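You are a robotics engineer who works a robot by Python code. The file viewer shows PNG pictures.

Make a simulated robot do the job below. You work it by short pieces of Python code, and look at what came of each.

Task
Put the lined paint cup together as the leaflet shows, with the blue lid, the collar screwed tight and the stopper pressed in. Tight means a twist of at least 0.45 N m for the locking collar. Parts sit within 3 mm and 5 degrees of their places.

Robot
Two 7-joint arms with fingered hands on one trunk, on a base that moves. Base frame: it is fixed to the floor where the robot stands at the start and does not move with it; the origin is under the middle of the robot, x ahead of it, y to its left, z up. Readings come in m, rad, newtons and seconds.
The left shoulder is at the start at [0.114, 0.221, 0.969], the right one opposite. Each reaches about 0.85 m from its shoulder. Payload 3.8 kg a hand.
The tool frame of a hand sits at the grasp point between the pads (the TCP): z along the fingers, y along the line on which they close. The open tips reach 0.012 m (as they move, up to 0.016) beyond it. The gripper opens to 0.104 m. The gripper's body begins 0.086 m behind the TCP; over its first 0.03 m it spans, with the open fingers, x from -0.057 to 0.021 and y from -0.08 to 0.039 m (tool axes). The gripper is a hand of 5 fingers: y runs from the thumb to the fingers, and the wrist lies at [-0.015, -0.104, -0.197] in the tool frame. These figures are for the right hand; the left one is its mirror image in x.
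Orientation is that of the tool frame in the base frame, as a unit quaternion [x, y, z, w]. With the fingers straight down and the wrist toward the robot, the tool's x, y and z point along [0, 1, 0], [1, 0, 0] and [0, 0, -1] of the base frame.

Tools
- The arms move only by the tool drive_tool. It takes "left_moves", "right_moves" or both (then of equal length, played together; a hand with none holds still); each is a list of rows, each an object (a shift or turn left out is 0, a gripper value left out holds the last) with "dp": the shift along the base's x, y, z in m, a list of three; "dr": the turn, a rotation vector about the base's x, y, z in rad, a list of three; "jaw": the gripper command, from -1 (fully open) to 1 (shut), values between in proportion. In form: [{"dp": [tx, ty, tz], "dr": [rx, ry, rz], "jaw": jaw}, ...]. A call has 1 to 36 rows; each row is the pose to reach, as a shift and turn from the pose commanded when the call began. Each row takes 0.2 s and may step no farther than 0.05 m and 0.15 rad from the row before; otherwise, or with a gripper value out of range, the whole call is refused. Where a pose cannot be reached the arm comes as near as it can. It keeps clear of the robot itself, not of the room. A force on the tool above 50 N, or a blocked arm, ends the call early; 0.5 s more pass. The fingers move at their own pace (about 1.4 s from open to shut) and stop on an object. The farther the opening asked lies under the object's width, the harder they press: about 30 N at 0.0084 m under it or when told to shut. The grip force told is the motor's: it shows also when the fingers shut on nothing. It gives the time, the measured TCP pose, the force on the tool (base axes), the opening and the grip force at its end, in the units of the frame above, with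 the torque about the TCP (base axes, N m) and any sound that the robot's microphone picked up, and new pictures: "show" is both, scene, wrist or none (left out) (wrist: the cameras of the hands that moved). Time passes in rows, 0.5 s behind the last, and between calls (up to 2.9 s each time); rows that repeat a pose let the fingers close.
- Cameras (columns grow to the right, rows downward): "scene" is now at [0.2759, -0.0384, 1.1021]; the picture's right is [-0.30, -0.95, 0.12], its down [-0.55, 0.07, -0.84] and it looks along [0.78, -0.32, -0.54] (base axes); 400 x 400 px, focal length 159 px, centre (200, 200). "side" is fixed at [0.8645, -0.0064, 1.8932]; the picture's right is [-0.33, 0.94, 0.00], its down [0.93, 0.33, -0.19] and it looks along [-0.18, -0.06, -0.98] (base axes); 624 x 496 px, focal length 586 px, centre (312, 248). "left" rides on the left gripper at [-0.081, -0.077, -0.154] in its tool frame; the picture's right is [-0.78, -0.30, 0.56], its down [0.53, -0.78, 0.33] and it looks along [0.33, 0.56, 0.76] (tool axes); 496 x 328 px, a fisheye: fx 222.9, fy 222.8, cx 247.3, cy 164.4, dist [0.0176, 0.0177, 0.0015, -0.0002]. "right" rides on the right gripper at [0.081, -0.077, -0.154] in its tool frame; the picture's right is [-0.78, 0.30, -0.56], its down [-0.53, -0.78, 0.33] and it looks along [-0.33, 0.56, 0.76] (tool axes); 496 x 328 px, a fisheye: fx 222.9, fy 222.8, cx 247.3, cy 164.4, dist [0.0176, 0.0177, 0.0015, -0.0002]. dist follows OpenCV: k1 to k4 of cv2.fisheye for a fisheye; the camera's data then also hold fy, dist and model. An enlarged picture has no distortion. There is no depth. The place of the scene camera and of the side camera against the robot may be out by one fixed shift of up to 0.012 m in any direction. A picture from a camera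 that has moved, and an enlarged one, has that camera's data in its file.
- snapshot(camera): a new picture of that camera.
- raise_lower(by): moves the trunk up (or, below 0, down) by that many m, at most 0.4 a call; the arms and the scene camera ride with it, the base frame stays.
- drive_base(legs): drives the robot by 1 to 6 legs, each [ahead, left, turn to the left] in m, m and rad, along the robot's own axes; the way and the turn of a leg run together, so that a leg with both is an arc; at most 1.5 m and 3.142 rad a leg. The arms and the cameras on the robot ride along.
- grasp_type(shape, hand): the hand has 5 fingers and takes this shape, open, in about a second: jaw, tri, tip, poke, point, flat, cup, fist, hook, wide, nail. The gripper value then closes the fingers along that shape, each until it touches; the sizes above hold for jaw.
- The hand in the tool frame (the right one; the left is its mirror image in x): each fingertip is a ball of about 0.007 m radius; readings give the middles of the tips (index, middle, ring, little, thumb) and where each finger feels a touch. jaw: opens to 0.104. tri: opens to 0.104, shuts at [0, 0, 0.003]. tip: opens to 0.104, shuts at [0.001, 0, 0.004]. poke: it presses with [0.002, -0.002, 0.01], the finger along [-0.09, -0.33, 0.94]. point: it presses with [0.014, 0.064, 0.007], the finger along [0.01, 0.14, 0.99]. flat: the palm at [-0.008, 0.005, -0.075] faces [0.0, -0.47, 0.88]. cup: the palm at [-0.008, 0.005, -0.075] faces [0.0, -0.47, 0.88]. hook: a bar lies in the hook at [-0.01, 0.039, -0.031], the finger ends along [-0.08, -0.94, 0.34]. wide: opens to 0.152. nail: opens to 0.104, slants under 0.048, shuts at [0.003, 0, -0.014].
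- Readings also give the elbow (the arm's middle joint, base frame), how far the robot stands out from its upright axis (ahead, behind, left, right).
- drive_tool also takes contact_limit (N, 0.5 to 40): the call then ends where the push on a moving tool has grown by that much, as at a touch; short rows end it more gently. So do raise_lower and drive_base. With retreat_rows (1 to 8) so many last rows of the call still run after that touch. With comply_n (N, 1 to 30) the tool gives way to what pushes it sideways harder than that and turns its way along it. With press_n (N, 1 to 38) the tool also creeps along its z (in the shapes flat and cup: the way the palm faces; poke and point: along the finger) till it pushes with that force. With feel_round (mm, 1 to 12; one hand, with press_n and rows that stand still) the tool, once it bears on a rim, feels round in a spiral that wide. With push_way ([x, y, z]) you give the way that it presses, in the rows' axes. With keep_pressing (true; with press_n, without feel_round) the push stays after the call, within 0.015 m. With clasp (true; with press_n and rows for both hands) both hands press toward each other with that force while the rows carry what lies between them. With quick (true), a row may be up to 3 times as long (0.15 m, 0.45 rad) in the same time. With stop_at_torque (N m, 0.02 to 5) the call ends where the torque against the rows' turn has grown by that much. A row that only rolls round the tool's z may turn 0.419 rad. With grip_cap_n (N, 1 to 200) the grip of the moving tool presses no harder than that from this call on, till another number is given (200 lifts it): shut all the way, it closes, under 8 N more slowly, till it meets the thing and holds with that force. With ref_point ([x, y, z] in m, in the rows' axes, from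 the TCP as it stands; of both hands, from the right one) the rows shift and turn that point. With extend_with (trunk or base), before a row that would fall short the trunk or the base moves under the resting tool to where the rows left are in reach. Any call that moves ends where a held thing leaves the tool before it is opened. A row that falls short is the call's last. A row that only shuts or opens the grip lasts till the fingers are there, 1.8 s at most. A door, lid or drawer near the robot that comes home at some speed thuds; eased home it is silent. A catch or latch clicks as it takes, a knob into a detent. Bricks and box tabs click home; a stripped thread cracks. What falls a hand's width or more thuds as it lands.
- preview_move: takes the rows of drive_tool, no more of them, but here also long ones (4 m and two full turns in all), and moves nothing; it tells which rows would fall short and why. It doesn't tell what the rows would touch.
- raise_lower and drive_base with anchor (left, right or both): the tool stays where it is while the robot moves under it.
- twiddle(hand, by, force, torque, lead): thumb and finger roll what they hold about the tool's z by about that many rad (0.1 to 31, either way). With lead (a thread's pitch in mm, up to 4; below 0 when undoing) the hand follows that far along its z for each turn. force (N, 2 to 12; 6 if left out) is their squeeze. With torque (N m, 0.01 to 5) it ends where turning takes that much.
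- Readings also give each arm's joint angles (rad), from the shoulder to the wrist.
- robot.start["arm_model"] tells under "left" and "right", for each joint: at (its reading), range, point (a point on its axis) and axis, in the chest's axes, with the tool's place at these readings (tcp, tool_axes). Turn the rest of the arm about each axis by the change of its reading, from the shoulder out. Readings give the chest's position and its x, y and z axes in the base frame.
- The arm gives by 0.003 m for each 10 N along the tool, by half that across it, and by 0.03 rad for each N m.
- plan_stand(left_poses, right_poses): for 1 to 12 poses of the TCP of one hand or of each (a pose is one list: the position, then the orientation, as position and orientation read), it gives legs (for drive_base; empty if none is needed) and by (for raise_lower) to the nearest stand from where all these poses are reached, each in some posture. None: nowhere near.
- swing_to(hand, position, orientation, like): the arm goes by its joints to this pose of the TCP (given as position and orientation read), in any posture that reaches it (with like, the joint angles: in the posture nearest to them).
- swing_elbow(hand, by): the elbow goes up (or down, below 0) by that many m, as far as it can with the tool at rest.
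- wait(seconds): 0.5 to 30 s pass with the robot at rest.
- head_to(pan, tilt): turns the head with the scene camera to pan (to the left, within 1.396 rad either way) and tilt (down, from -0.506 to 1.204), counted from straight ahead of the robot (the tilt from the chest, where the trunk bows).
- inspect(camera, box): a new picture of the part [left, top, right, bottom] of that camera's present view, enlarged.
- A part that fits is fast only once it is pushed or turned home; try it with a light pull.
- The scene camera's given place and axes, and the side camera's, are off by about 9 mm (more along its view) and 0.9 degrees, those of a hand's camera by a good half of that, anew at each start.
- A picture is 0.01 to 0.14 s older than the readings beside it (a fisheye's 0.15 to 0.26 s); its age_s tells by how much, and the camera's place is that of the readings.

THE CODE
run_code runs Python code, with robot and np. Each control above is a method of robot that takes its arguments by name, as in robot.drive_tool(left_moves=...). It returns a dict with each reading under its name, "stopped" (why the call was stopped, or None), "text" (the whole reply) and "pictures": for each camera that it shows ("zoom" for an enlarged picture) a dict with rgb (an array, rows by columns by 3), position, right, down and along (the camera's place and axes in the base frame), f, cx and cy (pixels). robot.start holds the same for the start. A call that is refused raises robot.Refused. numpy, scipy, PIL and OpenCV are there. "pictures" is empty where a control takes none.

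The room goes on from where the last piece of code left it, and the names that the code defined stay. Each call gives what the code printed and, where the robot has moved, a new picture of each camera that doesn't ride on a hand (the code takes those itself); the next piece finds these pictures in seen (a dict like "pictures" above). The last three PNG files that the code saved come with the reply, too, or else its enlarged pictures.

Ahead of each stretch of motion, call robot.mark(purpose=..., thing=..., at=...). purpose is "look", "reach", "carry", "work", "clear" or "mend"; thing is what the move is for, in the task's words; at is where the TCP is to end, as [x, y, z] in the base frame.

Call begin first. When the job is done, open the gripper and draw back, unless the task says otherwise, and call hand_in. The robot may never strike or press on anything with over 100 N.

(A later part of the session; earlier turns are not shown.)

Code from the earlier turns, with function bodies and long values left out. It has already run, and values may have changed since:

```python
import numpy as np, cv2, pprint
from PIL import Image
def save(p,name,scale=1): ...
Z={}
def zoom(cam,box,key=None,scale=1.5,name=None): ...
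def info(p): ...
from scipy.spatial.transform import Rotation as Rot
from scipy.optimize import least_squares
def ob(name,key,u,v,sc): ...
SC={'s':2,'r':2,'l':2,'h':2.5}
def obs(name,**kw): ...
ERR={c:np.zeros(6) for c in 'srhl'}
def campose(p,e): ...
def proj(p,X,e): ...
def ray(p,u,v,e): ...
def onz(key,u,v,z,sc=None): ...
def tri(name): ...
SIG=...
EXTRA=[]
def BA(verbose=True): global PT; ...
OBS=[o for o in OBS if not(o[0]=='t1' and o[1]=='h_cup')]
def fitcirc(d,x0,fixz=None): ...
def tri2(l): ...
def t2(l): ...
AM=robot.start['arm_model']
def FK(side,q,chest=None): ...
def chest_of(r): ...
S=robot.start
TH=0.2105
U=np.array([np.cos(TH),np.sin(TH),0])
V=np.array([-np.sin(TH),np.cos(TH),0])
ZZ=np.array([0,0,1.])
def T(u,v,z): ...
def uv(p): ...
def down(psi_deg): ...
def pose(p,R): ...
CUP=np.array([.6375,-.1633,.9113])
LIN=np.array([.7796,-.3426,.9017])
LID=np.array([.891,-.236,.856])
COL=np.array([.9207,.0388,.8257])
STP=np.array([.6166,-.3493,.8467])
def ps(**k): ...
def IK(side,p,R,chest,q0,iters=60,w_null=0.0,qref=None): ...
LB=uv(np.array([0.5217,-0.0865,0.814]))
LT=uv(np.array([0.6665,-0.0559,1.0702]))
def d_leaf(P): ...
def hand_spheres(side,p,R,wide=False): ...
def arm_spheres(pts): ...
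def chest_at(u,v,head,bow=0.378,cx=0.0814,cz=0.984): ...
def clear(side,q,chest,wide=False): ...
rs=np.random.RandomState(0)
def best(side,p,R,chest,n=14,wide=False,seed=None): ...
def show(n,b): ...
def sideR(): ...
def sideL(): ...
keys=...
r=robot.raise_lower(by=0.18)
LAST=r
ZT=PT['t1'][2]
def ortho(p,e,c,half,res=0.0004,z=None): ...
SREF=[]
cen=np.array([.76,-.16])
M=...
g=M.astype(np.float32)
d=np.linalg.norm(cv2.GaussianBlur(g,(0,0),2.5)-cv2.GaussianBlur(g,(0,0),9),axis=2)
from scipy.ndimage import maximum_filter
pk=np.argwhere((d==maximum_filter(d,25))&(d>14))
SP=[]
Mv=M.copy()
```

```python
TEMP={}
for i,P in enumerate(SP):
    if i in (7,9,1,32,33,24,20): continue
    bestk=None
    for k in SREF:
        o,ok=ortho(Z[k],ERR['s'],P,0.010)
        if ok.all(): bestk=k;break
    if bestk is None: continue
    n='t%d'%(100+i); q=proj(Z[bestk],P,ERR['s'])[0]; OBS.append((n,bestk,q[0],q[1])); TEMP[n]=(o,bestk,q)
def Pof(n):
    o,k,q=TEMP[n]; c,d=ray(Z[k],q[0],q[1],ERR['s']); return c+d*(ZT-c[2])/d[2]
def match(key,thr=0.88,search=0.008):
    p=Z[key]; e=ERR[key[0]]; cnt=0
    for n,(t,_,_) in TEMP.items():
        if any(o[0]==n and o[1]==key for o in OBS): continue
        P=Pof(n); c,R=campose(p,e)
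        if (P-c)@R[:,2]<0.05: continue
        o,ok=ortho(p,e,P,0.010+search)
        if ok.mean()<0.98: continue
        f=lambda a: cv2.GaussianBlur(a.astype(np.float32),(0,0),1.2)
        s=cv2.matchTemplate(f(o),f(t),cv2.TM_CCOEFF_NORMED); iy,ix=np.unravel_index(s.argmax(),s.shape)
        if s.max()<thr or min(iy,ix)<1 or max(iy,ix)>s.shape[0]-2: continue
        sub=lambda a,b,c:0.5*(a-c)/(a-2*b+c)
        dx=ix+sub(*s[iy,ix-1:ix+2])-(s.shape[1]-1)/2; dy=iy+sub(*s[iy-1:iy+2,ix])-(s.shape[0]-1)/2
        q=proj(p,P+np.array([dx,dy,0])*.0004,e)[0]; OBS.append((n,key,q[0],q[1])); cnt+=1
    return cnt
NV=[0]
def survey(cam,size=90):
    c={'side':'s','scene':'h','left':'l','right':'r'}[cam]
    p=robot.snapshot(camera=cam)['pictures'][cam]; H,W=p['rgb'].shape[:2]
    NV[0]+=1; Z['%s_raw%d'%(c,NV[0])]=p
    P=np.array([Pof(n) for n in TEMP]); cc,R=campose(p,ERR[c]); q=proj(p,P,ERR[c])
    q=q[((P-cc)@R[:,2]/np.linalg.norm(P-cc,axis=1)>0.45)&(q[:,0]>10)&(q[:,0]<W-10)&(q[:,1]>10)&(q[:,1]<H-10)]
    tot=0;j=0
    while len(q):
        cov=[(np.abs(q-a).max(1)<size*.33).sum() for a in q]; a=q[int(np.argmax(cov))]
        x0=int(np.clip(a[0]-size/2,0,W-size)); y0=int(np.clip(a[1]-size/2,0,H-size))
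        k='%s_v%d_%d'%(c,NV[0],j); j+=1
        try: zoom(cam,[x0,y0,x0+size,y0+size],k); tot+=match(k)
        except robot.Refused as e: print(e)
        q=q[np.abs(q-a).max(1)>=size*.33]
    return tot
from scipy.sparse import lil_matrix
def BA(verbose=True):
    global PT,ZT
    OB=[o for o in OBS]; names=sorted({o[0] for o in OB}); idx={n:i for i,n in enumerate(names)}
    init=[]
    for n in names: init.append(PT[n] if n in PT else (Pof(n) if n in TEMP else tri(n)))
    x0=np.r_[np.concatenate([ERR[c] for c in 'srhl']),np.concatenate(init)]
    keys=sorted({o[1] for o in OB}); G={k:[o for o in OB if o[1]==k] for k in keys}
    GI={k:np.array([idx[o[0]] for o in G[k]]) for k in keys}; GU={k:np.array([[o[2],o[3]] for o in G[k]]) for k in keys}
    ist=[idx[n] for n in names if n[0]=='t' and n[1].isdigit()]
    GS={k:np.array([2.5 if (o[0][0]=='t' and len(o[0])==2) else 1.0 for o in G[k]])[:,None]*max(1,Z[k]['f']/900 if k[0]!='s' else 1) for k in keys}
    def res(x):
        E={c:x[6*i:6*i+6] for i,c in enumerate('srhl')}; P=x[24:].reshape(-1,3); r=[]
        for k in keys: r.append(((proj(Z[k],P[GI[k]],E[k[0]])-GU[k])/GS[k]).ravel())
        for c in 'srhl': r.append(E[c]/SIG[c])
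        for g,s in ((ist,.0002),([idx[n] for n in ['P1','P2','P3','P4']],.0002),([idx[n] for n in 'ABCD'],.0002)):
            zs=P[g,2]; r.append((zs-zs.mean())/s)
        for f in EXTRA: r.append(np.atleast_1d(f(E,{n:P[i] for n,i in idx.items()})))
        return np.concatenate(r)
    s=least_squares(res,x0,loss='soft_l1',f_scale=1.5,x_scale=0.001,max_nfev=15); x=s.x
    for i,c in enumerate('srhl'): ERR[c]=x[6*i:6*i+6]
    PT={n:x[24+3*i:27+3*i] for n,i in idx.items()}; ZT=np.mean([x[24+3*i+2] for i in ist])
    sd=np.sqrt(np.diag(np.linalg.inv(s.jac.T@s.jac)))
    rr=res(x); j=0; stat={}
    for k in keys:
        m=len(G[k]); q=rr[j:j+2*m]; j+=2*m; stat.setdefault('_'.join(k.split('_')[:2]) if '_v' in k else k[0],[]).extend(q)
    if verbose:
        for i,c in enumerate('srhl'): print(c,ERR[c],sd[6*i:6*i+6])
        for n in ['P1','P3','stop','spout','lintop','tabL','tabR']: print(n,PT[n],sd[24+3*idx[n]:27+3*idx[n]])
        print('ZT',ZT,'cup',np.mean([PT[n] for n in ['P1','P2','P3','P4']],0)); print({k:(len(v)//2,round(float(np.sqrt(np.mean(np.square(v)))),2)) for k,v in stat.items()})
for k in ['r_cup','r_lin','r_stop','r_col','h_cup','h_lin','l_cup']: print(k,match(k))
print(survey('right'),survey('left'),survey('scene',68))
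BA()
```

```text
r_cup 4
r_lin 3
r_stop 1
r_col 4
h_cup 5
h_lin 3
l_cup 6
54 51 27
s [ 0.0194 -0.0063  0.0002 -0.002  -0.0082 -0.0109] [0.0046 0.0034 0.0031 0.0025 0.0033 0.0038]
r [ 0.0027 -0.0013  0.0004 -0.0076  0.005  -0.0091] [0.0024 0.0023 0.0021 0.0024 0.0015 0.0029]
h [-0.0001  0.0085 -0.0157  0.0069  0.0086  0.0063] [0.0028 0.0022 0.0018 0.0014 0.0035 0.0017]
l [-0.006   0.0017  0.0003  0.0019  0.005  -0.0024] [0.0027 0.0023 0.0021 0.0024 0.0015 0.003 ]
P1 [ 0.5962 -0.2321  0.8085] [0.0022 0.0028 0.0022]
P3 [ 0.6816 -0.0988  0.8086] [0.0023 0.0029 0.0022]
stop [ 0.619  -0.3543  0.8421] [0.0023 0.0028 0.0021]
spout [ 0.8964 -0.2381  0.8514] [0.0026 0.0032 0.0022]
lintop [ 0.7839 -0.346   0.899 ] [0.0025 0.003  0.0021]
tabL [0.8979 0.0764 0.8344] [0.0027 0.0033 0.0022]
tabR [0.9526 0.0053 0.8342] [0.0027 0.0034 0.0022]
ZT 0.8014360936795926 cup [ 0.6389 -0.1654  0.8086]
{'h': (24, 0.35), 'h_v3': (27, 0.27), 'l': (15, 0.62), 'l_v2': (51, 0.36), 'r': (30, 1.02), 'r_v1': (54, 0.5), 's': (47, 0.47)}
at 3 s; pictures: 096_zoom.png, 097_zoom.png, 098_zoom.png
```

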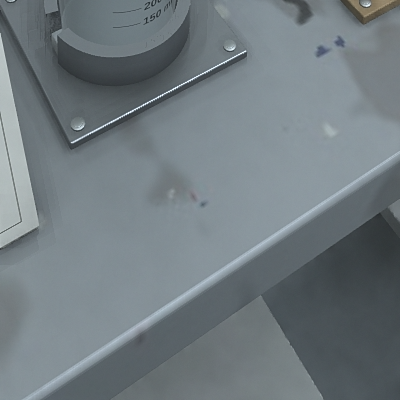

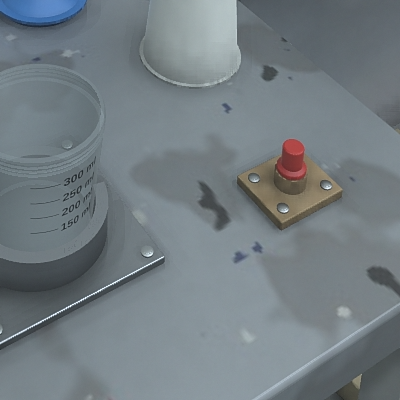

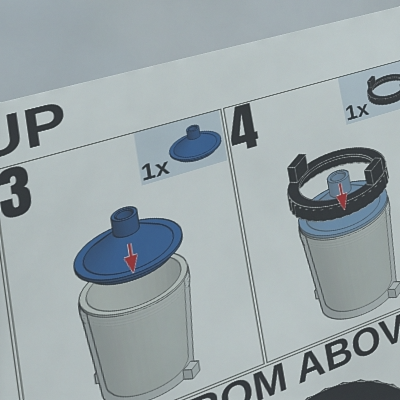

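```python
def blank(): Image.new('RGB',(8,8)).save('z.png')
def trunk(h):  # h: lift above the start
    b=0.378-1.495*h; return dict(bow=b,cx=-0.0245+0.287*np.sin(b),cz=0.984+h+0.287*(np.cos(b)-np.cos(.378))*1.0)
print(trunk(.18),trunk(0),trunk(-.07))
QR=np.array(LAST['right_joint angles']);QL=np.array(LAST['left_joint angles'])
keys=[('right','lin',LIN-[0,0,.02],down(0)),('right','lid',LID-[0,0,.01],down(10)),
('right','cup-20',CUP,down(-20)),('right','cup40',CUP,down(40)),('right','cup100',CUP,down(100)),('right','cup130',CUP,down(130)),('right','cup40up',CUP+[0,0,.08],down(40)),('right','stp',STP,down(0)),('right','stp40',STP,down(40)),
('left','ins',CUP+[0,0,.015],down(-20)),('left','insup',CUP+[0,0,.11],down(-20)),('left','ins45',CUP+[0,0,.015],down(-45)),('right','hoR',T(.56,-.38,1.1),sideR()),('left','hoL',T(.56,-.315,1.1),sideL())]
for st in [(.14,-.26,.1)]:
    print(st); ch=chest_at(*st,**trunk(.18))
    for s,n,p,R in keys: show(n,best(s,p,R,ch,seed=QR if s=='right' else QL))
    for h in (.05,0,-.05):
        ch=chest_at(*st,**trunk(h)); print(h)
        for a in (0,30,50): show('col%d'%a,best('right',COL,down(a),ch,seed=QR))
```

```text
{'bow': 0.1089, 'cx': np.float64(0.006692561402072264), 'cz': np.float64(1.182560758965968)} {'bow': 0.378, 'cx': np.float64(0.08142090866779556), 'cz': np.float64(0.984)} {'bow': 0.48265, 'cx': np.float64(0.10870476123147887), 'cz': np.float64(0.9014763176823526)}
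(0.14, -0.26, 0.1)
lin (array([ 0.46,  0.94, -0.4 ,  1.97,  0.62, -1.3 ,  0.68]), 'marg 0.54', {'leaf': np.float64(0.197), 'wall': np.float64(0.249), 'head': np.float64(0.36), 'elb': array([ 0.318, -0.694,  1.016])})
lid (array([ 0.89,  0.51, -0.63,  1.29,  0.58, -1.13,  0.33]), 'marg 0.88', {'leaf': np.float64(0.168), 'wall': np.float64(0.111), 'head': np.float64(0.36), 'elb': array([ 0.422, -0.581,  1.007])})
cup-20 (array([ 0.97,  0.54, -1.12,  2.14,  0.38, -1.98,  1.56]), 'marg 0.03', {'leaf': np.float64(0.054), 'wall': np.float64(0.352), 'head': np.float64(0.218), 'elb': array([ 0.428, -0.582,  1.016])})
cup40 (array([ 0.37,  0.29, -0.37,  2.2 ,  0.46, -1.64,  0.03]), 'marg 0.31', {'leaf': np.float64(0.063), 'wall': np.float64(0.336), 'head': np.float64(0.257), 'elb': array([ 0.314, -0.539,  0.912])})
cup100 (array([ 0.95,  0.74, -0.87,  1.82,  1.56, -1.37, -0.8 ]), 'marg 0.64', {'leaf': np.float64(0.032), 'wall': np.float64(0.333), 'head': np.float64(0.32), 'elb': array([ 0.41 , -0.635,  1.039])})
cup130 (array([ 0.92,  0.46, -0.7 ,  1.58,  1.52, -1.82, -1.28]), 'marg 0.19', {'leaf': np.float64(0.022), 'wall': np.float64(0.287), 'head': np.float64(0.339), 'elb': array([ 0.429, -0.566,  1.008])})
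cup40up (array([ 0.76,  0.59, -0.56,  2.23,  0.82, -1.65,  0.38]), 'marg 0.28', {'leaf': np.float64(0.046), 'wall': np.float64(0.336), 'head': np.float64(0.212), 'elb': array([ 0.395, -0.607,  0.994])})
stp (array([-0.81,  1.77,  0.33,  2.49,  0.41, -1.02,  1.6 ]), 'marg 0.02', {'leaf': np.float64(0.207), 'wall': np.float64(0.41), 'head': np.float64(0.281), 'elb': array([ 0.306, -0.751,  1.197])})
stp40 (array([-0.13,  0.1 ,  0.33,  2.35,  0.64, -1.65, -0.64]), 'marg 0.16', {'leaf': np.float64(0.225), 'wall': np.float64(0.395), 'head': np.float64(0.324), 'elb': array([ 0.17 , -0.517,  0.89 ])})
ins (array([ 1.83,  0.36, -1.86,  1.96,  0.95, -1.09,  1.38]), 'marg 0.55', {'leaf': np.float64(0.045), 'wall': np.float64(0.339), 'head': np.float64(0.199), 'elb': array([0.436, 0.069, 1.211])})
insup (array([ 1.4 ,  0.33, -1.2 ,  1.97,  0.86, -1.59,  1.  ]), 'marg 0.42', {'leaf': np.float64(0.063), 'wall': np.float64(0.339), 'head': np.float64(0.161), 'elb': array([0.433, 0.062, 1.111])})
ins45 (array([ 1.26,  0.46, -1.31,  1.92,  0.93, -1.18,  0.53]), 'marg 0.59', {'leaf': np.float64(0.03), 'wall': np.float64(0.337), 'head': np.float64(0.239), 'elb': array([0.406, 0.094, 1.075])})
hoR (array([-0.12,  0.3 ,  0.41,  2.39,  1.57, -1.05,  0.79]), 'marg 0.12', {'leaf': np.float64(0.177), 'wall': np.float64(0.38), 'head': np.float64(0.293), 'elb': array([ 0.181, -0.575,  0.904])})
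hoL (array([ 0.91,  0.81, -1.12,  2.27,  0.14, -0.33,  2.49]), 'marg 0.24', {'leaf': np.float64(0.045), 'wall': np.float64(0.38), 'head': np.float64(0.211), 'elb': array([0.311, 0.174, 1.034])})
0.05
col0 (array([ 1.77, -0.24, -1.12,  0.35,  0.68, -1.13,  0.73]), 'marg 0.16', {'leaf': np.float64(0.028), 'wall': np.float64(0.032), 'head': np.float64(0.155), 'elb': array([ 0.527, -0.348,  1.015])})
col30 (array([ 1.75, -0.11, -1.1 ,  0.45,  1.03, -1.02,  0.09]), 'marg 0.29', {'leaf': np.float64(0.071), 'wall': np.float64(0.017), 'head': np.float64(0.18), 'elb': array([ 0.541, -0.384,  1.008])})
col50 NONE
0
col0 (array([ 1.9 , -0.1 , -1.17,  0.66,  0.74, -1.33,  0.82]), 'marg 0.31', {'leaf': np.float64(0.056), 'wall': np.float64(0.032), 'head': np.float64(0.159), 'elb': array([ 0.561, -0.385,  0.966])})
col30 (array([ 1.81, -0.03, -0.93,  0.71,  0.86, -1.22,  0.18]), 'marg 0.38', {'leaf': np.float64(0.094), 'wall': np.float64(0.017), 'head': np.float64(0.184), 'elb': array([ 0.566, -0.408,  0.947])})
col50 (array([ 1.88, -0.09, -0.87,  0.46,  1.1 , -1.18, -0.35]), 'marg 0.31', {'leaf': np.float64(0.101), 'wall': np.float64(0.019), 'head': np.float64(0.162), 'elb': array([ 0.563, -0.391,  0.968])})
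-0.05
col0 NONE
col30 (array([ 1.95,  0.  , -0.91,  0.81,  0.88, -1.35,  0.23]), 'marg 0.41', {'leaf': np.float64(0.108), 'wall': np.float64(0.017), 'head': np.float64(0.165), 'elb': array([ 0.587, -0.415,  0.906])})
col50 (array([ 2.03, -0.  , -0.99,  0.62,  1.23, -1.28, -0.22]), 'marg 0.40', {'leaf': np.float64(0.123), 'wall': np.float64(0.019), 'head': np.float64(0.152), 'elb': array([ 0.586, -0.412,  0.928])})
at 3 s; pictures: none, as the robot has not moved
```

```python
def leg_to(r,xy,head):
    x,y,h=r['robot x, y, heading']; th=head-h
    d=Rot.from_euler('z',-h).as_matrix()[:2,:2]@(np.array(xy[:2])-[x,y])
    A=np.array([[np.sin(th),-(1-np.cos(th))],[1-np.cos(th),np.sin(th)]])/th if abs(th)>1e-6 else np.eye(2)
    return [float(a) for a in np.linalg.solve(A,d)]+[float(th)]
leg=leg_to(LAST,T(.162,-.222,0),TH+.14); print(leg)
robot.mark(purpose="reach",thing="liner",at=[0.782,-0.344,0.88])
r=robot.drive_base(legs=[leg]); print(r['text']); LAST=r
```

```text
[0.17393683777737712, -0.22030362408528043, 0.34950000000000003]
clock: 5.0
left_position: [0.6408, 0.0783, 1.2445]
left_orientation: [0.571, 0.821, -0.001, 0.0]
left_force: [0.1, 0.7, -0.3]
left_wrist_torque: [0.0, -0.03, -0.01]
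left_gripper_width: 0.1038
left_grip_force: 0.1
left_shape: jaw
left_fingertips: [[-0.0061, 0.058, 0.0029], [0.0115, 0.0589, 0.0041], [0.0282, 0.0603, 0.0002], [0.0435, 0.0569, -0.0195], [0.0, -0.0592, 0.0023]]
left_joint angles: [1.747, 0.476, -0.845, 1.693, 1.068, -2.012, 0.913]
left_elbow: [0.3778, 0.2343, 1.2182]
right_position: [0.7774, -0.3504, 1.2396]
right_orientation: [0.57, 0.822, 0.002, 0.001]
right_force: [-0.1, -1.1, -0.4]
right_wrist_torque: [0.02, -0.03, 0.0]
right_gripper_width: 0.1034
right_grip_force: 0.0
right_shape: jaw
right_fingertips: [[0.0063, 0.0578, 0.0033], [-0.0111, 0.0594, 0.0033], [-0.0285, 0.0593, 0.0002], [-0.0431, 0.0571, -0.0185], [-0.0001, -0.0594, 0.0012]]
right_joint angles: [0.045, 2.094, 0.483, 1.737, 1.929, -1.23, 0.403]
right_elbow: [0.4368, -0.602, 1.3325]
trunk travel left (down, up): [-0.255, 0.202]
robot x, y, heading: [0.2064, -0.1896, 0.356]
stands out: [0.576, 0.373, 0.415, 0.541]
chest position: [0.2059, -0.1869, 1.1833]
chest axes: [[0.9322, 0.3459, -0.1066], [-0.348, 0.9375, -0.0014], [0.0994, 0.0384, 0.9943]]
head pan, tilt: [-0.333, 0.211]
at 5 s; pictures: scene, side
```

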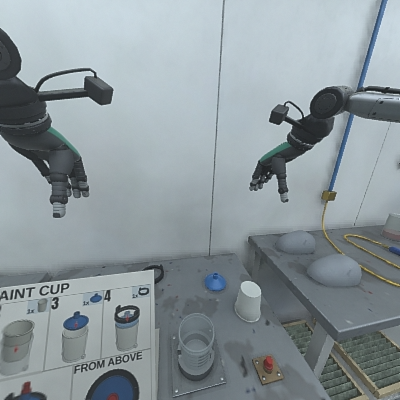

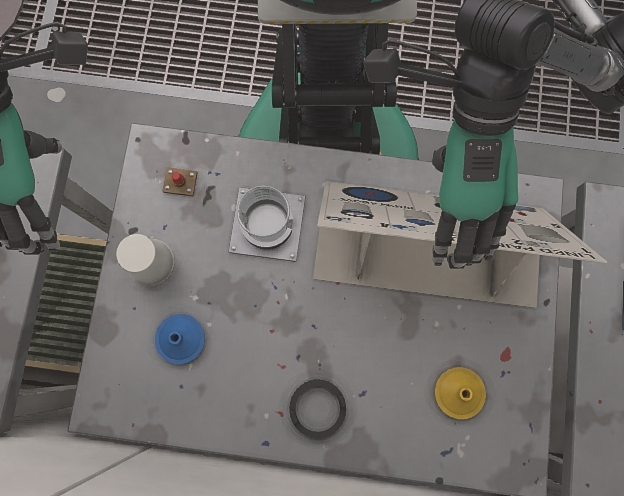

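```python
print(survey('right'),survey('left'),survey('scene',68))
VN={}
def vid(k): return (k[0],)+tuple(np.round(Z[k]['position'],4))
def eff(k): return ERR[k[0]]+VN.get(vid(k),0)
def BA(verbose=True,sp=.0007,sr=.0015):
    global PT,ZT
    OB=[o for o in OBS]; names=sorted({o[0] for o in OB}); idx={n:i for i,n in enumerate(names)}
    init=[PT[n] if n in PT else (Pof(n) if n in TEMP else tri(n)) for n in names]
    keys=sorted({o[1] for o in OB}); G={k:[o for o in OB if o[1]==k] for k in keys}
    views=sorted({vid(k) for k in keys if k[0]!='s'}); vi={v:i for i,v in enumerate(views)}; kv={k:vi.get(vid(k)) for k in keys}
    nP=len(names)*3
    x=np.r_[np.concatenate([ERR[c] for c in 'srhl']),np.concatenate(init),np.concatenate([VN.get(v,np.zeros(6)) for v in views])]
    GI={k:np.array([idx[o[0]] for o in G[k]]) for k in keys}; GU={k:np.array([[o[2],o[3]] for o in G[k]]) for k in keys}
    ist=[idx[n] for n in names if n[0]=='t' and n[1].isdigit()]
    GS={k:np.array([2.5 if (o[0][0]=='t' and len(o[0])==2) else 0.7 for o in G[k]])[:,None]*max(1,Z[k]['f']/900 if k[0]!='s' else 1.3) for k in keys}
    sv=np.array([sp]*3+[sr]*3)
    def prior(x):
        P=x[24:24+nP].reshape(-1,3); r=[x[6*i:6*i+6]/SIG[c] for i,c in enumerate('srhl')]
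        for g,s in ((ist,.0002),([idx[n] for n in ['P1','P2','P3','P4']],.0002),([idx[n] for n in 'ABCD'],.0002)):
            zs=P[g,2]; r.append((zs-zs.mean())/s)
        r.append((x[24+nP:].reshape(-1,6)/sv).ravel()); return np.concatenate(r)
    r0=prior(np.zeros(len(x))); Jp=np.array([prior(e)-r0 for e in np.eye(len(x))]).T
    for it in range(8):
        H=Jp.T@Jp; g=Jp.T@prior(x); stat={}
        for k in keys:
            ci='srhl'.index(k[0]); e=x[6*ci:6*ci+6].copy()
            if kv[k] is not None: e+=x[24+nP+6*kv[k]:24+nP+6*kv[k]+6]
            P=x[24:24+nP].reshape(-1,3)[GI[k]]; f0=proj(Z[k],P,e); r=(f0-GU[k])/GS[k]
            w=1/np.sqrt(1+(np.linalg.norm(r,axis=1)/2)**2); m=len(P); J=np.zeros((m,2,len(x)))
            for j in range(6):
                d=(proj(Z[k],P,e+np.eye(6)[j]*1e-6)-f0)/1e-6/GS[k]; J[:,:,6*ci+j]=d
                if kv[k] is not None: J[:,:,24+nP+6*kv[k]+j]=d
            for j in range(3):
                d=(proj(Z[k],P+np.eye(3)[j]*1e-6,e)-f0)/1e-6/GS[k]; J[np.arange(m),:,24+3*GI[k]+j]=d
            J=(J*w[:,None,None]).reshape(2*m,-1); H+=J.T@J; g+=J.T@(r*w[:,None]).ravel(); stat.setdefault(kv[k],[]).extend(r.ravel())
        x=x-np.linalg.solve(H,g)
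    sd=np.sqrt(np.diag(np.linalg.inv(H)))
    for i,c in enumerate('srhl'): ERR[c]=x[6*i:6*i+6]
    for v,i in vi.items(): VN[v]=x[24+nP+6*i:24+nP+6*i+6]
    PT={n:x[24+3*i:27+3*i] for n,i in idx.items()}; ZT=np.mean([x[24+3*i+2] for i in ist])
    if verbose:
        for i,c in enumerate('srhl'): print(c,ERR[c],sd[6*i:6*i+6])
        for n in ['stop','spout','lintop','tabL','tabR']: print(n,PT[n],sd[24+3*idx[n]:27+3*idx[n]])
        print('ZT',ZT,'cup',np.mean([PT[n] for n in ['P1','P2','P3','P4']],0))
        for v,i in vi.items(): print(v[0],np.array(v[1:]),len(stat[i])//2,round(float(np.sqrt(np.mean(np.square(stat[i])))),2),np.round(VN[v]*1000,1))
BA(); blank()
```

```text
63 50 26
s [ 0.0097 -0.011   0.0026 -0.0032 -0.0014 -0.0087] [0.0029 0.0024 0.0027 0.0017 0.0024 0.0025]
r [ 0.0041  0.0053  0.006   0.0004  0.001  -0.0008] [0.002  0.0017 0.0021 0.0018 0.0015 0.0021]
h [ 0.0016  0.0057 -0.0146  0.006   0.01    0.0086] [0.0019 0.002  0.0018 0.0013 0.0025 0.0016]
l [ 0.0006 -0.0015 -0.0039  0.0021 -0.0018  0.0005] [0.0016 0.0016 0.002  0.0018 0.0017 0.0022]
stop [ 0.6167 -0.3549  0.8464] [0.002  0.0019 0.0024]
spout [ 0.8926 -0.2407  0.8557] [0.0021 0.0019 0.0024]
lintop [ 0.7804 -0.3479  0.9021] [0.0021 0.0019 0.0023]
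tabL [0.8951 0.0715 0.8412] [0.0018 0.0017 0.0024]
tabR [0.9491 0.0009 0.8411] [0.002  0.0018 0.0024]
ZT 0.8064883207331989 cup [ 0.6372 -0.1678  0.8132]
h [ 0.1624 -0.0386  1.3495] 27 0.16 [ 0.2 -0.   0.5 -0.   0.4 -0.3]
h [ 0.2759 -0.0384  1.1021] 24 0.25 [ 0.5 -0.2 -0.   0.5  0.6 -0.7]
h [ 0.3685 -0.1659  1.3501] 26 0.17 [-0.7  0.3 -0.6 -0.4 -0.8  1.2]
l [0.4241 0.0159 1.2194] 15 0.24 [-0.5 -0.2  0.2  0.6 -1.3 -0.7]
l [0.4261 0.0164 1.398 ] 51 0.36 [-0.4  0.8 -0.6  1.   0.   0.1]
l [ 0.5968 -0.0233  1.3975] 50 0.3 [ 1.  -0.7  0.3 -1.4  1.2  0.6]
r [ 0.4035 -0.2721  1.2122] 30 0.54 [ 0.4 -1.1 -0.8  2.1 -0.1 -0.4]
r [ 0.4042 -0.2718  1.3904] 54 0.23 [ 0.3  1.3 -1.4 -0.9  0.5  0.4]
r [ 0.6768 -0.3005  1.3941] 63 0.33 [-0.5  0.1  2.4 -1.2 -0.3 -0.1]
at 5 s; pictures: z.png
```

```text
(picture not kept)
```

```python
def onz(key,u,v,z,sc=None):
    sc=sc or SC[key[0]]
    c,d=ray(Z[key],u/sc,v/sc,eff(key)); return c+d*(z-c[2])/d[2]
def refit():
    global CUP,LIN,LID,COL,STP
    a=fitcirc({'s_cup':[(305,385),(620,85),(929,385)],'r_cup':[(336,310),(500,187),(811,425)],'h_cup':[(250,290),(734,315),(450,183)],'l_cup':[(155,485),(586,370),(440,277)]},[.637,-.163,.9,.04]); print('cup',a); CUP=a[0][:3]
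    a=fitcirc({'s_col':[(287,490),(620,148),(957,495),(620,843)],'r_col':[(275,47),(630,471),(480,108)]},[.92,.04,.825,.05]); print('col',a); COL=a[0][:3]
    LIN=PT['lintop'].copy(); LID=PT['spout'].copy(); STP=PT['stop'].copy(); print(LIN,LID,STP,ZT)
refit()
from scipy.interpolate import CubicSpline, PchipInterpolator
from scipy.spatial.transform import Slerp, RotationSpline
def meas(r,s): return np.array(r[s+'_position']),Rot.from_quat(r[s+'_orientation']).as_matrix()
CMD={s:meas(LAST,s) for s in ('left','right')}; JAW={'left':-1.0,'right':-1.0}
def curve(s,wps):
    P=[CMD[s][0]]+[np.array(w[0],float) for w in wps]; R=[CMD[s][1]]+[w[1] for w in wps]
    Rr=Rot.from_matrix(np.array(R)); d=[max(np.linalg.norm(P[i+1]-P[i])/.05,(Rr[i+1]*Rr[i].inv()).magnitude()/.15,1e-6) for i in range(len(P)-1)]
    t=np.r_[0,np.cumsum(d)]; L=t[-1]; t=t/L
    fp=PchipInterpolator(t,np.array(P)); fr=Slerp(t,Rr)
    J=[JAW[s]]
    for w in wps: J.append(w[2] if len(w)>2 and w[2] is not None else J[-1])
    return fp,fr,(lambda x:np.interp(x,t,J)),L
def ease(n,a=.25):
    x=(np.arange(n)+.5)/n; v=np.minimum(1,np.minimum(x,1-x)/a)*.85+.15; s=np.cumsum(v); return np.clip(s/s[-1],0,1)
def mkrows(speed=.7,n=None,hold=0,**hands):
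    C={s:curve(s,w) for s,w in hands.items()}
    n=n or max(2,int(np.ceil(max(c[3] for c in C.values())/speed*1.27)))
    while True:
        out={};ok=True;PO={}
        for s,(fp,fr,fj,L) in C.items():
            x=ease(n); P=fp(x); R=fr(x); R0=Rot.from_matrix(CMD[s][1])
            PP=np.r_[[CMD[s][0]],P]; RR=Rot.concatenate([R0,R])
            if np.linalg.norm(np.diff(PP,axis=0),axis=1).max()>.049 or (RR[1:]*RR[:-1].inv()).magnitude().max()>.147: ok=False
            rows=[{'dp':[float(a) for a in P[i]-CMD[s][0]],'dr':[float(a) for a in (R[i]*R0.inv()).as_rotvec()],'jaw':float(fj(x[i]))} for i in range(n)]
            out[s+'_moves']=rows+[rows[-1]]*hold; PO[s]=(P,R.as_matrix(),float(fj(1)))
        if ok: return out,PO
        n+=1
def brief(r,sides=('left','right')):
    print('t',r.get('clock'),'stopped:',r['stopped'])
    for l in r['text'].split('\n'):
        k=l.split(':')[0]
        if k in('clock','chest axes','head pan, tilt','stands out','robot x, y, heading','trunk travel left (down, up)'): continue
        if any(k.startswith(o) for o in('left','right') if o not in sides): continue
        print('  ',l)
def go(speed=.7,n=None,hold=0,opts={},quiet=False,**hands):
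    global LAST
    rows,PO=mkrows(speed,n,hold,**hands); r=robot.drive_tool(**rows,**opts); LAST=r
    for s,(P,R,j) in PO.items():
        JAW[s]=j; m=meas(r,s)
        if r['stopped'] or 'press_n' in opts or 'comply_n' in opts: CMD[s]=m
        else:
            CMD[s]=(P[-1],R[-1]); print(s,'err mm',np.round((m[0]-P[-1])*1000,1),'rot',np.round(Rot.from_matrix(m[1]@R[-1].T).as_rotvec(),3))
    if not quiet: brief(r,tuple(hands))
    return r
def pre(speed=.7,n=None,**hands):
    rows,PO=mkrows(speed,n,0,**hands); print(len(list(rows.values())[0]),'rows:',robot.preview_move(**rows)['text'])
    ch=chest_of(LAST)
    for s,(P,R,j) in PO.items():
        q=np.array(LAST[s+'_joint angles']); cl=[];rng=np.array(AM[s]['range']);mm=9;em=0
        for p,Rm in zip(P,R):
            q,e=IK(s,p,Rm,ch,q); cl.append(clear(s,q,ch)); mm=min(mm,np.minimum(q-rng[:,0],rng[:,1]-q).min()); em=max(em,e)
        print(s,{k:round(float(min(c[k] for c in cl)),3) for k in('leaf','wall','head')},'marg',round(mm,2),'err',round(em,4),'q',np.round(q,2),'elb',cl[-1]['elb'])
pre(right=[(LIN+[0,0,.07],down(8)),(LIN-[0,0,.022],down(8))])
blank()
```

```text
cup (array([ 0.6374, -0.1675,  0.9109,  0.0455]), np.float64(0.00039891909254640193))
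col (array([0.9225, 0.0362, 0.8238, 0.0501]), np.float64(0.000158106758160325))
[ 0.7804 -0.3479  0.9021] [ 0.8926 -0.2407  0.8557] [ 0.6167 -0.3549  0.8464] 0.8064883207331989
14 rows: every row is in reach
right fingertips at the last pose, as now bent (base frame): [[0.834, -0.323, 0.876], [0.841, -0.339, 0.875], [0.847, -0.355, 0.879], [0.85, -0.37, 0.898], [0.727, -0.369, 0.878]]
right {'leaf': 0.214, 'wall': 0.244, 'head': 0.262} marg 0.44 err 0.0001 q [-0.56  1.89  0.23  2.02  0.97 -0.59  1.04] elb [ 0.3556 -0.6989  1.2395]
at 5 s; pictures: scene, side, z.png
```

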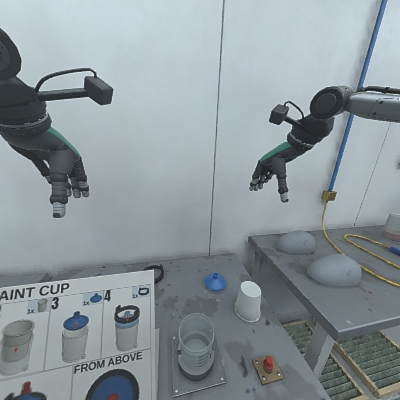

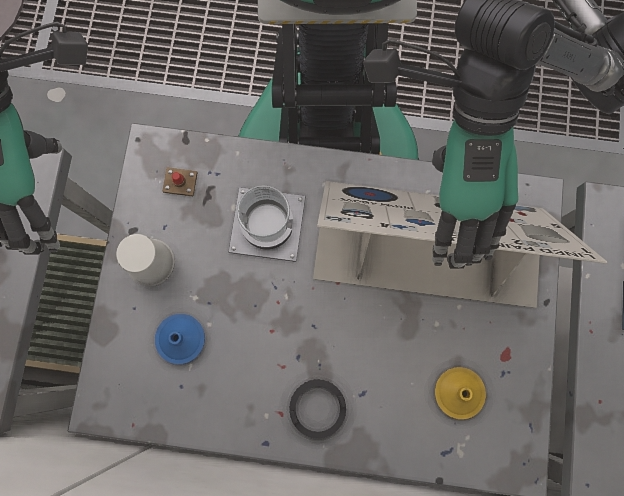

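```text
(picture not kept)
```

```python
robot.mark(purpose="reach",thing="liner",at=[float(a) for a in LIN-[0,0,.022]])
r=robot.grasp_type(shape="tri",hand="right"); print(r['right_fingertips'],r['right_gripper_width'])
r=go(right=[(LIN+[0,0,.04],down(8))],speed=.9)
p=robot.snapshot(camera='right')['pictures']['right']; save(p,'a.png',2)
print(survey('right',110)); BA(); refit()
```

```text
[[0.0087, 0.0574, 0.0025], [-0.0091, 0.0592, 0.0038], [-0.0255, -0.0066, -0.0502], [-0.0366, -0.0094, -0.0557], [-0.0001, -0.0594, 0.0012]] 0.1019
right err mm [ 1.7 -3.3 -1.8] rot [ 0.004 -0.001 -0.002]
t 8.3 stopped: None
   right_position: [0.7821, -0.3512, 0.9403]
   right_orientation: [0.574, 0.819, 0.002, -0.001]
   right_force: [0.3, 0.3, 0.0]
   right_wrist_torque: [0.0, 0.0, 0.02]
   right_gripper_width: 0.1019
   right_grip_force: 0.0
   right_shape: tri
   right_fingertips: [[0.0087, 0.0574, 0.0025], [-0.0091, 0.0592, 0.0038], [-0.0248, -0.0071, -0.0553], [-0.0365, -0.0089, -0.0619], [-0.0005, -0.0591, 0.0013]]
   right_joint angles: [-0.265, 1.813, 0.145, 2.065, 1.183, -0.742, 0.82]
   right_elbow: [0.4709, -0.6291, 1.2377]
   right joints allow a turn about the tool's z of: [2.618, -3.316]
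   chest position: [0.2077, -0.1864, 1.1828]
38
s [ 0.0093 -0.0098 -0.0004 -0.0038 -0.0016 -0.0089] [0.0028 0.0024 0.0025 0.0017 0.0024 0.0024]
r [ 0.0048  0.0053  0.006   0.0008  0.0019 -0.0015] [0.0019 0.0016 0.0021 0.0016 0.0013 0.002 ]
h [ 0.0018  0.0063 -0.0147  0.0061  0.0099  0.0084] [0.0018 0.002  0.0018 0.0013 0.0025 0.0016]
l [ 0.0004 -0.002  -0.0036  0.0021 -0.002   0.0002] [0.0016 0.0016 0.002  0.0017 0.0017 0.0022]
stop [ 0.6182 -0.3564  0.8442] [0.002  0.0017 0.0023]
spout [ 0.8953 -0.2416  0.8536] [0.002  0.0017 0.0023]
lintop [ 0.7826 -0.3493  0.9002] [0.002  0.0018 0.0022]
tabL [0.8977 0.0721 0.8388] [0.0016 0.0016 0.0023]
tabR [0.952  0.0011 0.8387] [0.0018 0.0016 0.0023]
ZT 0.8040102647284665 cup [ 0.6387 -0.1684  0.8109]
h [ 0.1624 -0.0386  1.3495] 27 0.14 [ 0.2 -0.   0.2  0.1  0.4 -0.2]
h [ 0.2759 -0.0384  1.1021] 24 0.23 [ 0.3 -0.   0.2 -0.   0.5 -0.5]
h [ 0.3685 -0.1659  1.3501] 26 0.14 [-0.5  0.1 -0.4  0.1 -0.7  0.9]
l [0.4241 0.0159 1.2194] 15 0.24 [-0.5 -0.   0.4  0.2 -1.5 -0.2]
l [0.4261 0.0164 1.398 ] 51 0.37 [-0.5  1.  -0.8  0.9  0.   0.1]
l [ 0.5968 -0.0233  1.3975] 50 0.33 [ 1.  -1.   0.3 -1.   1.2  0.2]
r [ 0.4035 -0.2721  1.2122] 30 0.53 [ 0.3 -1.  -0.2  1.3 -0.3 -0.3]
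r [ 0.4042 -0.2718  1.3904] 54 0.22 [ 0.3  1.4 -1.2 -1.1  0.5  0.6]
r [ 0.6768 -0.3005  1.3941] 63 0.41 [-0.1  0.1  2.9 -1.   0.5 -0.1]
r [ 0.6834 -0.299   1.0955] 38 0.14 [-0.2 -0.1 -1.4  1.  -0.5 -0.4]
cup (array([ 0.6388, -0.1681,  0.9091,  0.0457]), np.float64(0.0003728157792364438))
col (array([0.9253, 0.0366, 0.8213, 0.0503]), np.float64(0.0001637867132280255))
[ 0.7826 -0.3493  0.9002] [ 0.8953 -0.2416  0.8536] [ 0.6182 -0.3564  0.8442] 0.8040102647284665
at 8 s; pictures: scene, side, a.png
```

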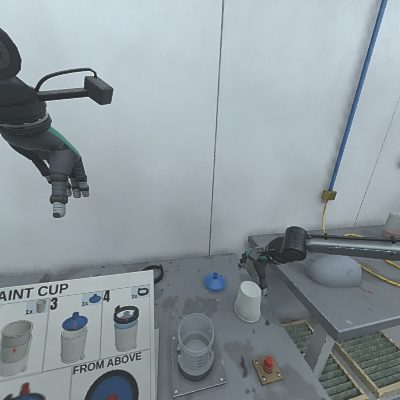

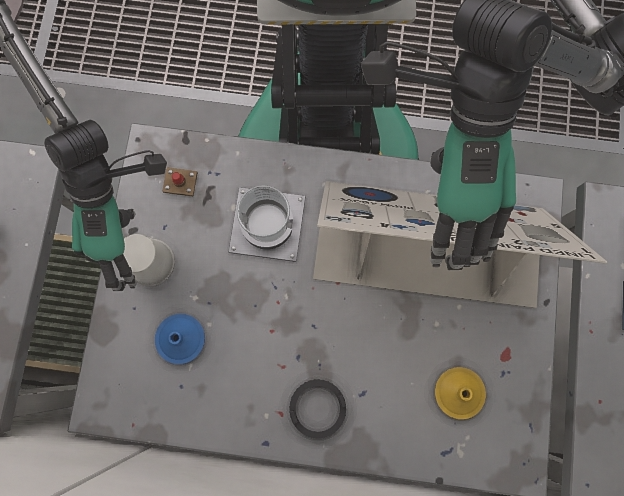

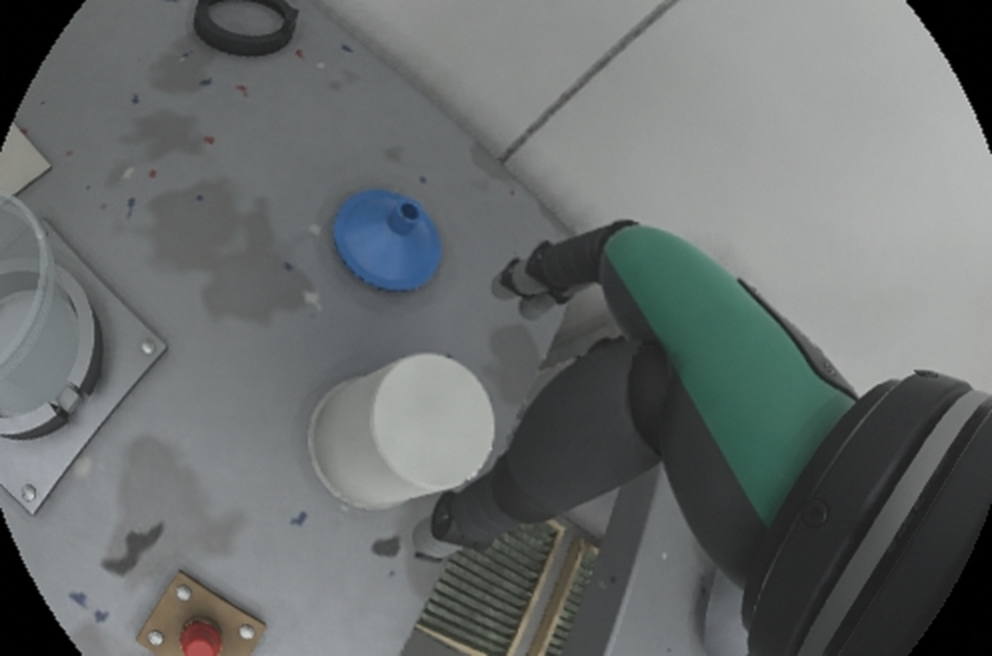

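```python
def tcp_from_cam(p,s):
    m=1 if s=='right' else -1
    p0=S['pictures'][s]; R0=Rot.from_quat(S[s+'_orientation']).as_matrix()
    Rc0=campose(p0,np.zeros(6))[1]; Rm=R0.T@Rc0
    c,Rc=campose(p,np.zeros(6)); Rt=Rc@Rm.T
    return c-Rt@np.array([.081*m,-.077,-.154]),Rt
def ests(s):
    p=robot.snapshot(camera=s)['pictures'][s]
    a=meas(LAST,s); b=FK(s,LAST[s+'_joint angles'],chest_of(LAST)); c=tcp_from_cam(p,s)
    print('cmd',CMD[s][0],'read',a[0],'fk',b[0],'cam',c[0]); 
    print('rot vs cmd',*[Rot.from_matrix(x[1]@CMD[s][1].T).as_rotvec() for x in (a,b,c)])
    return c
def circ(c,r,R=np.eye(3),n=72):
    a=np.linspace(0,2*np.pi,n); return c+(np.c_[np.cos(a),np.sin(a),0*a]*r)@R.T
def overlay(key,name,curves=(),balls=(),sc=2):
    p=Z[key]; im=cv2.resize(np.asarray(p['rgb']),None,fx=sc,fy=sc,interpolation=cv2.INTER_CUBIC); e=eff(key)
    for C in curves:
        for q in proj(p,C,e)*sc: cv2.circle(im,(int(q[0]),int(q[1])),1,(0,255,0),-1)
    c,_=campose(p,e)
    for b in balls:
        d=(b-c)/np.linalg.norm(b-c); x=np.cross(d,[.3,.5,.8]); x/=np.linalg.norm(x)
        for q in proj(p,circ(b,.007,np.array([x,np.cross(d,x),d]).T,24),e)*sc: cv2.circle(im,(int(q[0]),int(q[1])),1,(255,255,0),-1)
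    Image.fromarray(im).save(name)
def tips(s,pose_=None):
    p,R=pose_ or meas(LAST,s); return p+np.array(LAST[s+'_fingertips'])@R.T
c=ests('right')
zoom('right',[140,115,310,285],'r_t'); overlay('r_t','a.png',[circ(LIN,.0345),circ(LIN*[1,1,0]+[0,0,ZT+.001],.0455)],tips('right',c))
zoom('side',[70,190,200,300],'s_t'); overlay('s_t','b.png',[circ(LIN,.0345)],tips('right',c))
zoom('scene',[220,240,300,320],'h_t'); overlay('h_t','c.png',[circ(LIN,.0345)],tips('right',c),2.5)
```

```text
cmd [ 0.7804 -0.3479  0.9421] read [ 0.7821 -0.3512  0.9403] fk [ 0.7818 -0.3493  0.9416] cam [ 0.7833 -0.3485  0.9413]
rot vs cmd [ 0.0044 -0.0007 -0.0019] [ 0.0033 -0.0009 -0.0001] [ 0.0016  0.0009 -0.0008]
at 8 s; pictures: a.png, b.png, c.png
```

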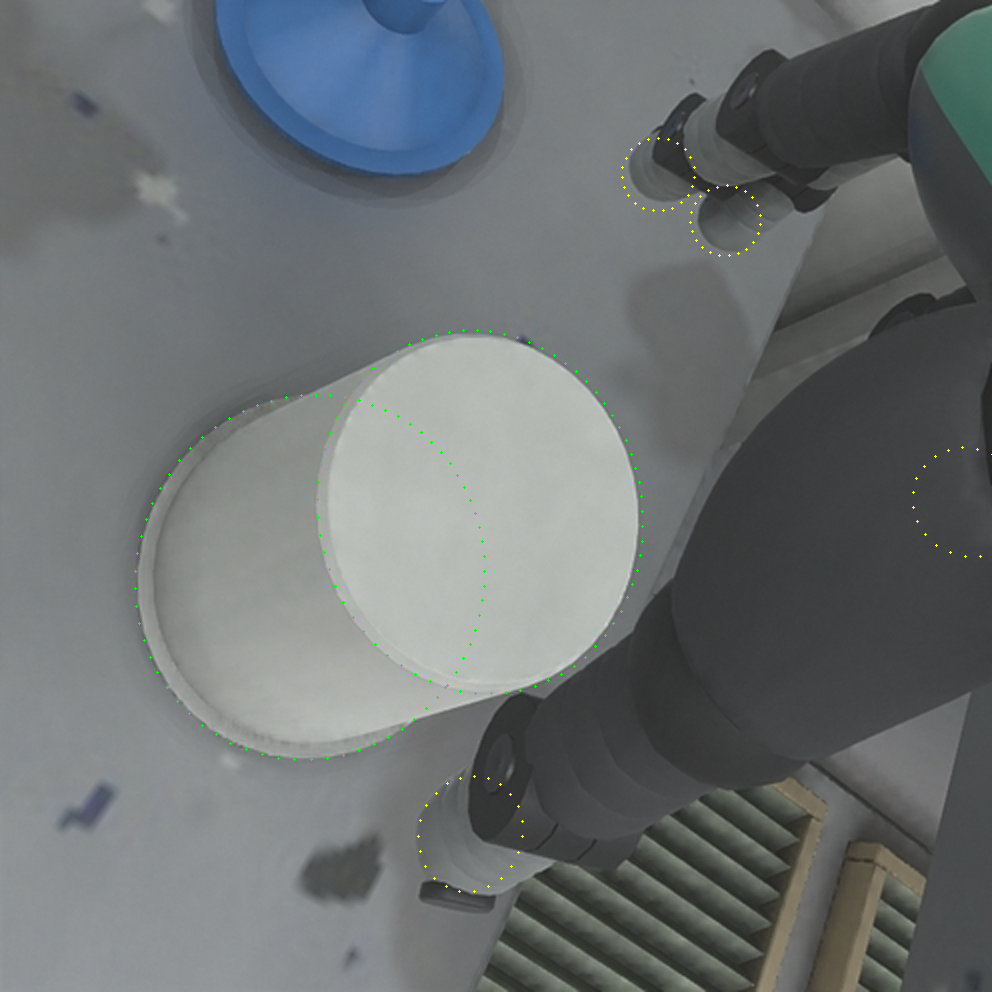

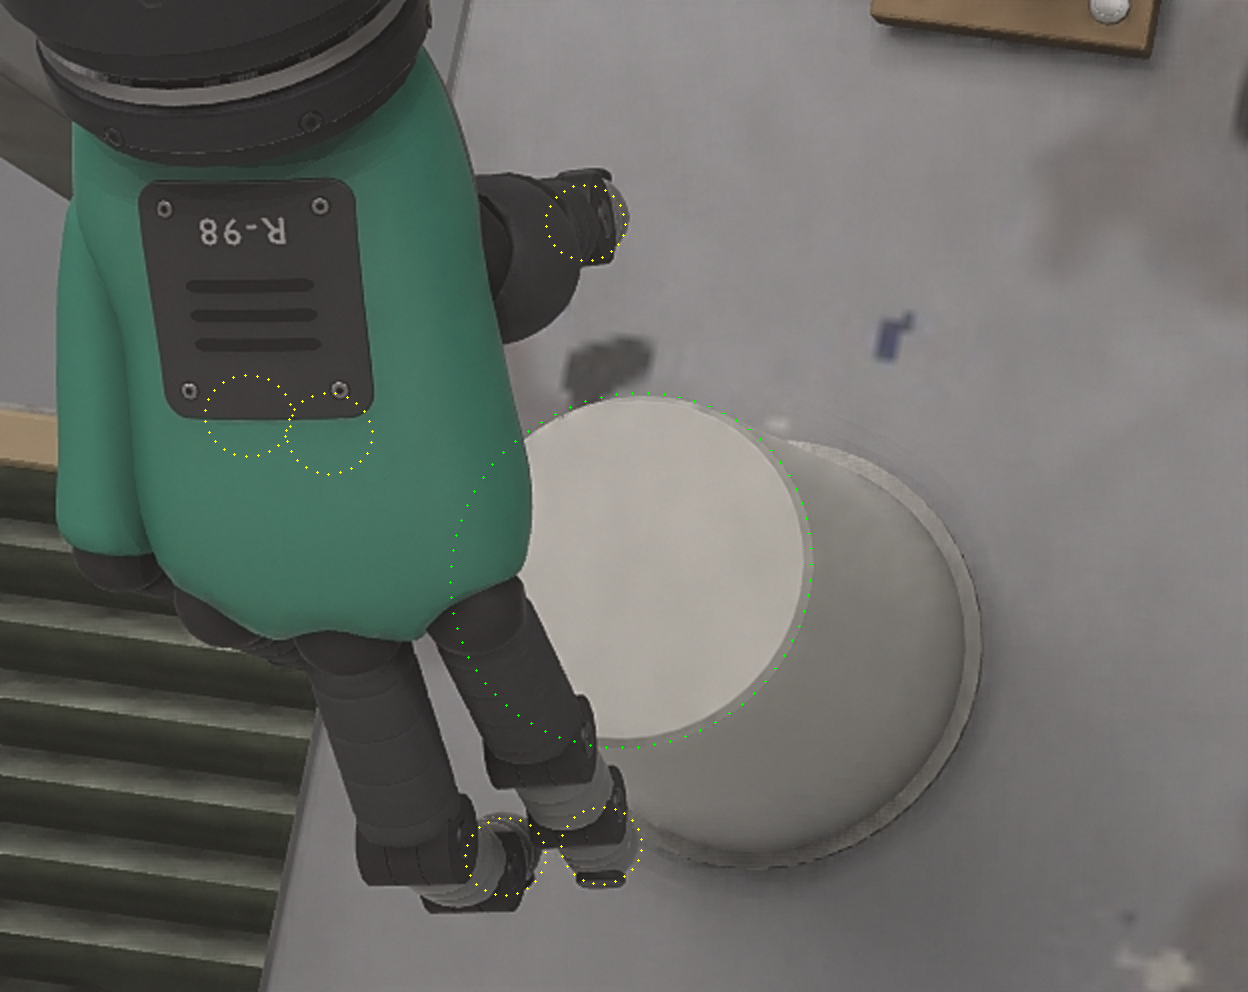

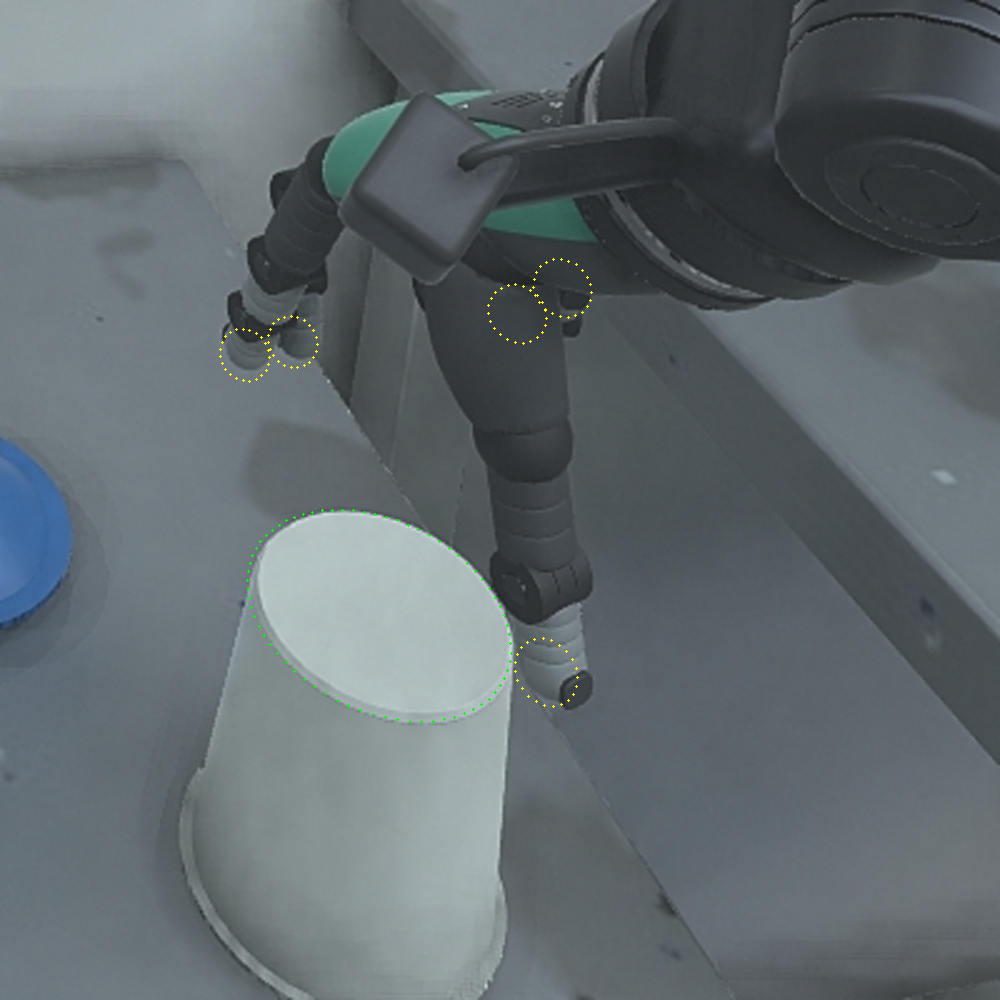

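```python
def sync(s):
    p=robot.snapshot(camera=s)['pictures'][s]
    a=meas(LAST,s); b=FK(s,LAST[s+'_joint angles'],chest_of(LAST)); c=tcp_from_cam(p,s)
    CMD[s]=(0.25*a[0]+0.3*b[0]+0.45*c[0],Rot.from_matrix(np.array([a[1],b[1],c[1]])).mean().as_matrix()); return CMD[s]
sync('right')
G=LIN-[0,0,.018]
robot.mark(purpose="reach",thing="liner",at=[float(a) for a in G])
r=go(right=[(G,down(8),-0.8)],n=5)
r=go(right=[(G,down(8),1.0)],n=1,hold=1,opts=dict(grip_cap_n=8))
c=ests('right')
zoom('right',[140,115,310,285],'r_t'); overlay('r_t','a.png',[circ(LIN,.0345),circ(LIN*[1,1,0]+[0,0,ZT+.001],.0455)],tips('right',c))
zoom('scene',[215,255,295,335],'h_t'); overlay('h_t','c.png',[circ(LIN,.0345),circ(LIN*[1,1,0]+[0,0,ZT+.001],.0455)],tips('right',c),2.5)
```

```text
right err mm [-0.2  0.8  1.1] rot [ 0.001  0.002 -0.002]
t 9.7 stopped: None
   right_position: [0.7824, -0.3485, 0.8833]
   right_orientation: [0.574, 0.819, 0.0, -0.001]
   right_force: [0.0, -0.4, -0.9]
   right_wrist_torque: [0.01, -0.02, 0.0]
   right_gripper_width: 0.0914
   right_grip_force: 0.1
   right_shape: tri
   right_fingertips: [[0.0083, 0.0541, 0.0044], [-0.009, 0.0538, 0.004], [-0.0249, -0.0075, -0.0561], [-0.0368, -0.0082, -0.0617], [0.0003, -0.0532, 0.0029]]
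   right_joint angles: [-0.539, 1.874, 0.227, 2.019, 0.993, -0.599, 1.009]
   right_elbow: [0.4931, -0.6147, 1.2351]
   right joints allow a turn about the tool's z of: [2.618, -0.175]
   chest position: [0.2078, -0.1863, 1.1828]
right err mm [-0.4  0.8  1.3] rot [0.001 0.002 0.001]
t 11.5 stopped: None
   right_position: [0.7822, -0.3485, 0.8835]
   right_orientation: [0.573, 0.82, 0.0, -0.001]
   right_force: [0.1, 0.4, 0.6]
   right_mean force: [-0.05, -0.18, 0.09]
   right_wrist_torque: [0.02, 0.04, -0.01]
   right_gripper_width: 0.0651
   right_grip_force: 8.2
   right_shape: tri
   right_fingertips: [[0.0093, 0.0401, 0.004], [-0.0088, 0.0409, 0.0044], [-0.025, -0.0071, -0.0591], [-0.036, -0.0085, -0.0652], [0.0002, -0.0394, 0.0031]]
   right_touch: [[0.0068, 0.0353, 0.0032], [-0.0089, 0.0357, 0.0041], -, -, [0.0003, -0.0354, 0.0029]]
   right_joint angles: [-0.538, 1.874, 0.227, 2.019, 0.995, -0.6, 1.009]
   right_elbow: [0.4931, -0.6147, 1.2351]
   right joints allow a turn about the tool's z of: [2.618, -0.175]
   chest position: [0.2077, -0.1864, 1.1828]
cmd [ 0.7826 -0.3493  0.8822] read [ 0.7822 -0.3485  0.8835] fk [ 0.7822 -0.349   0.8833] cam [ 0.7816 -0.3483  0.8835]
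rot vs cmd [0.0011 0.0016 0.0009] [ 0.0022  0.0015 -0.0021] [-0.0003  0.002   0.0017]
at 11 s; pictures: scene, side, a.png, c.png
```

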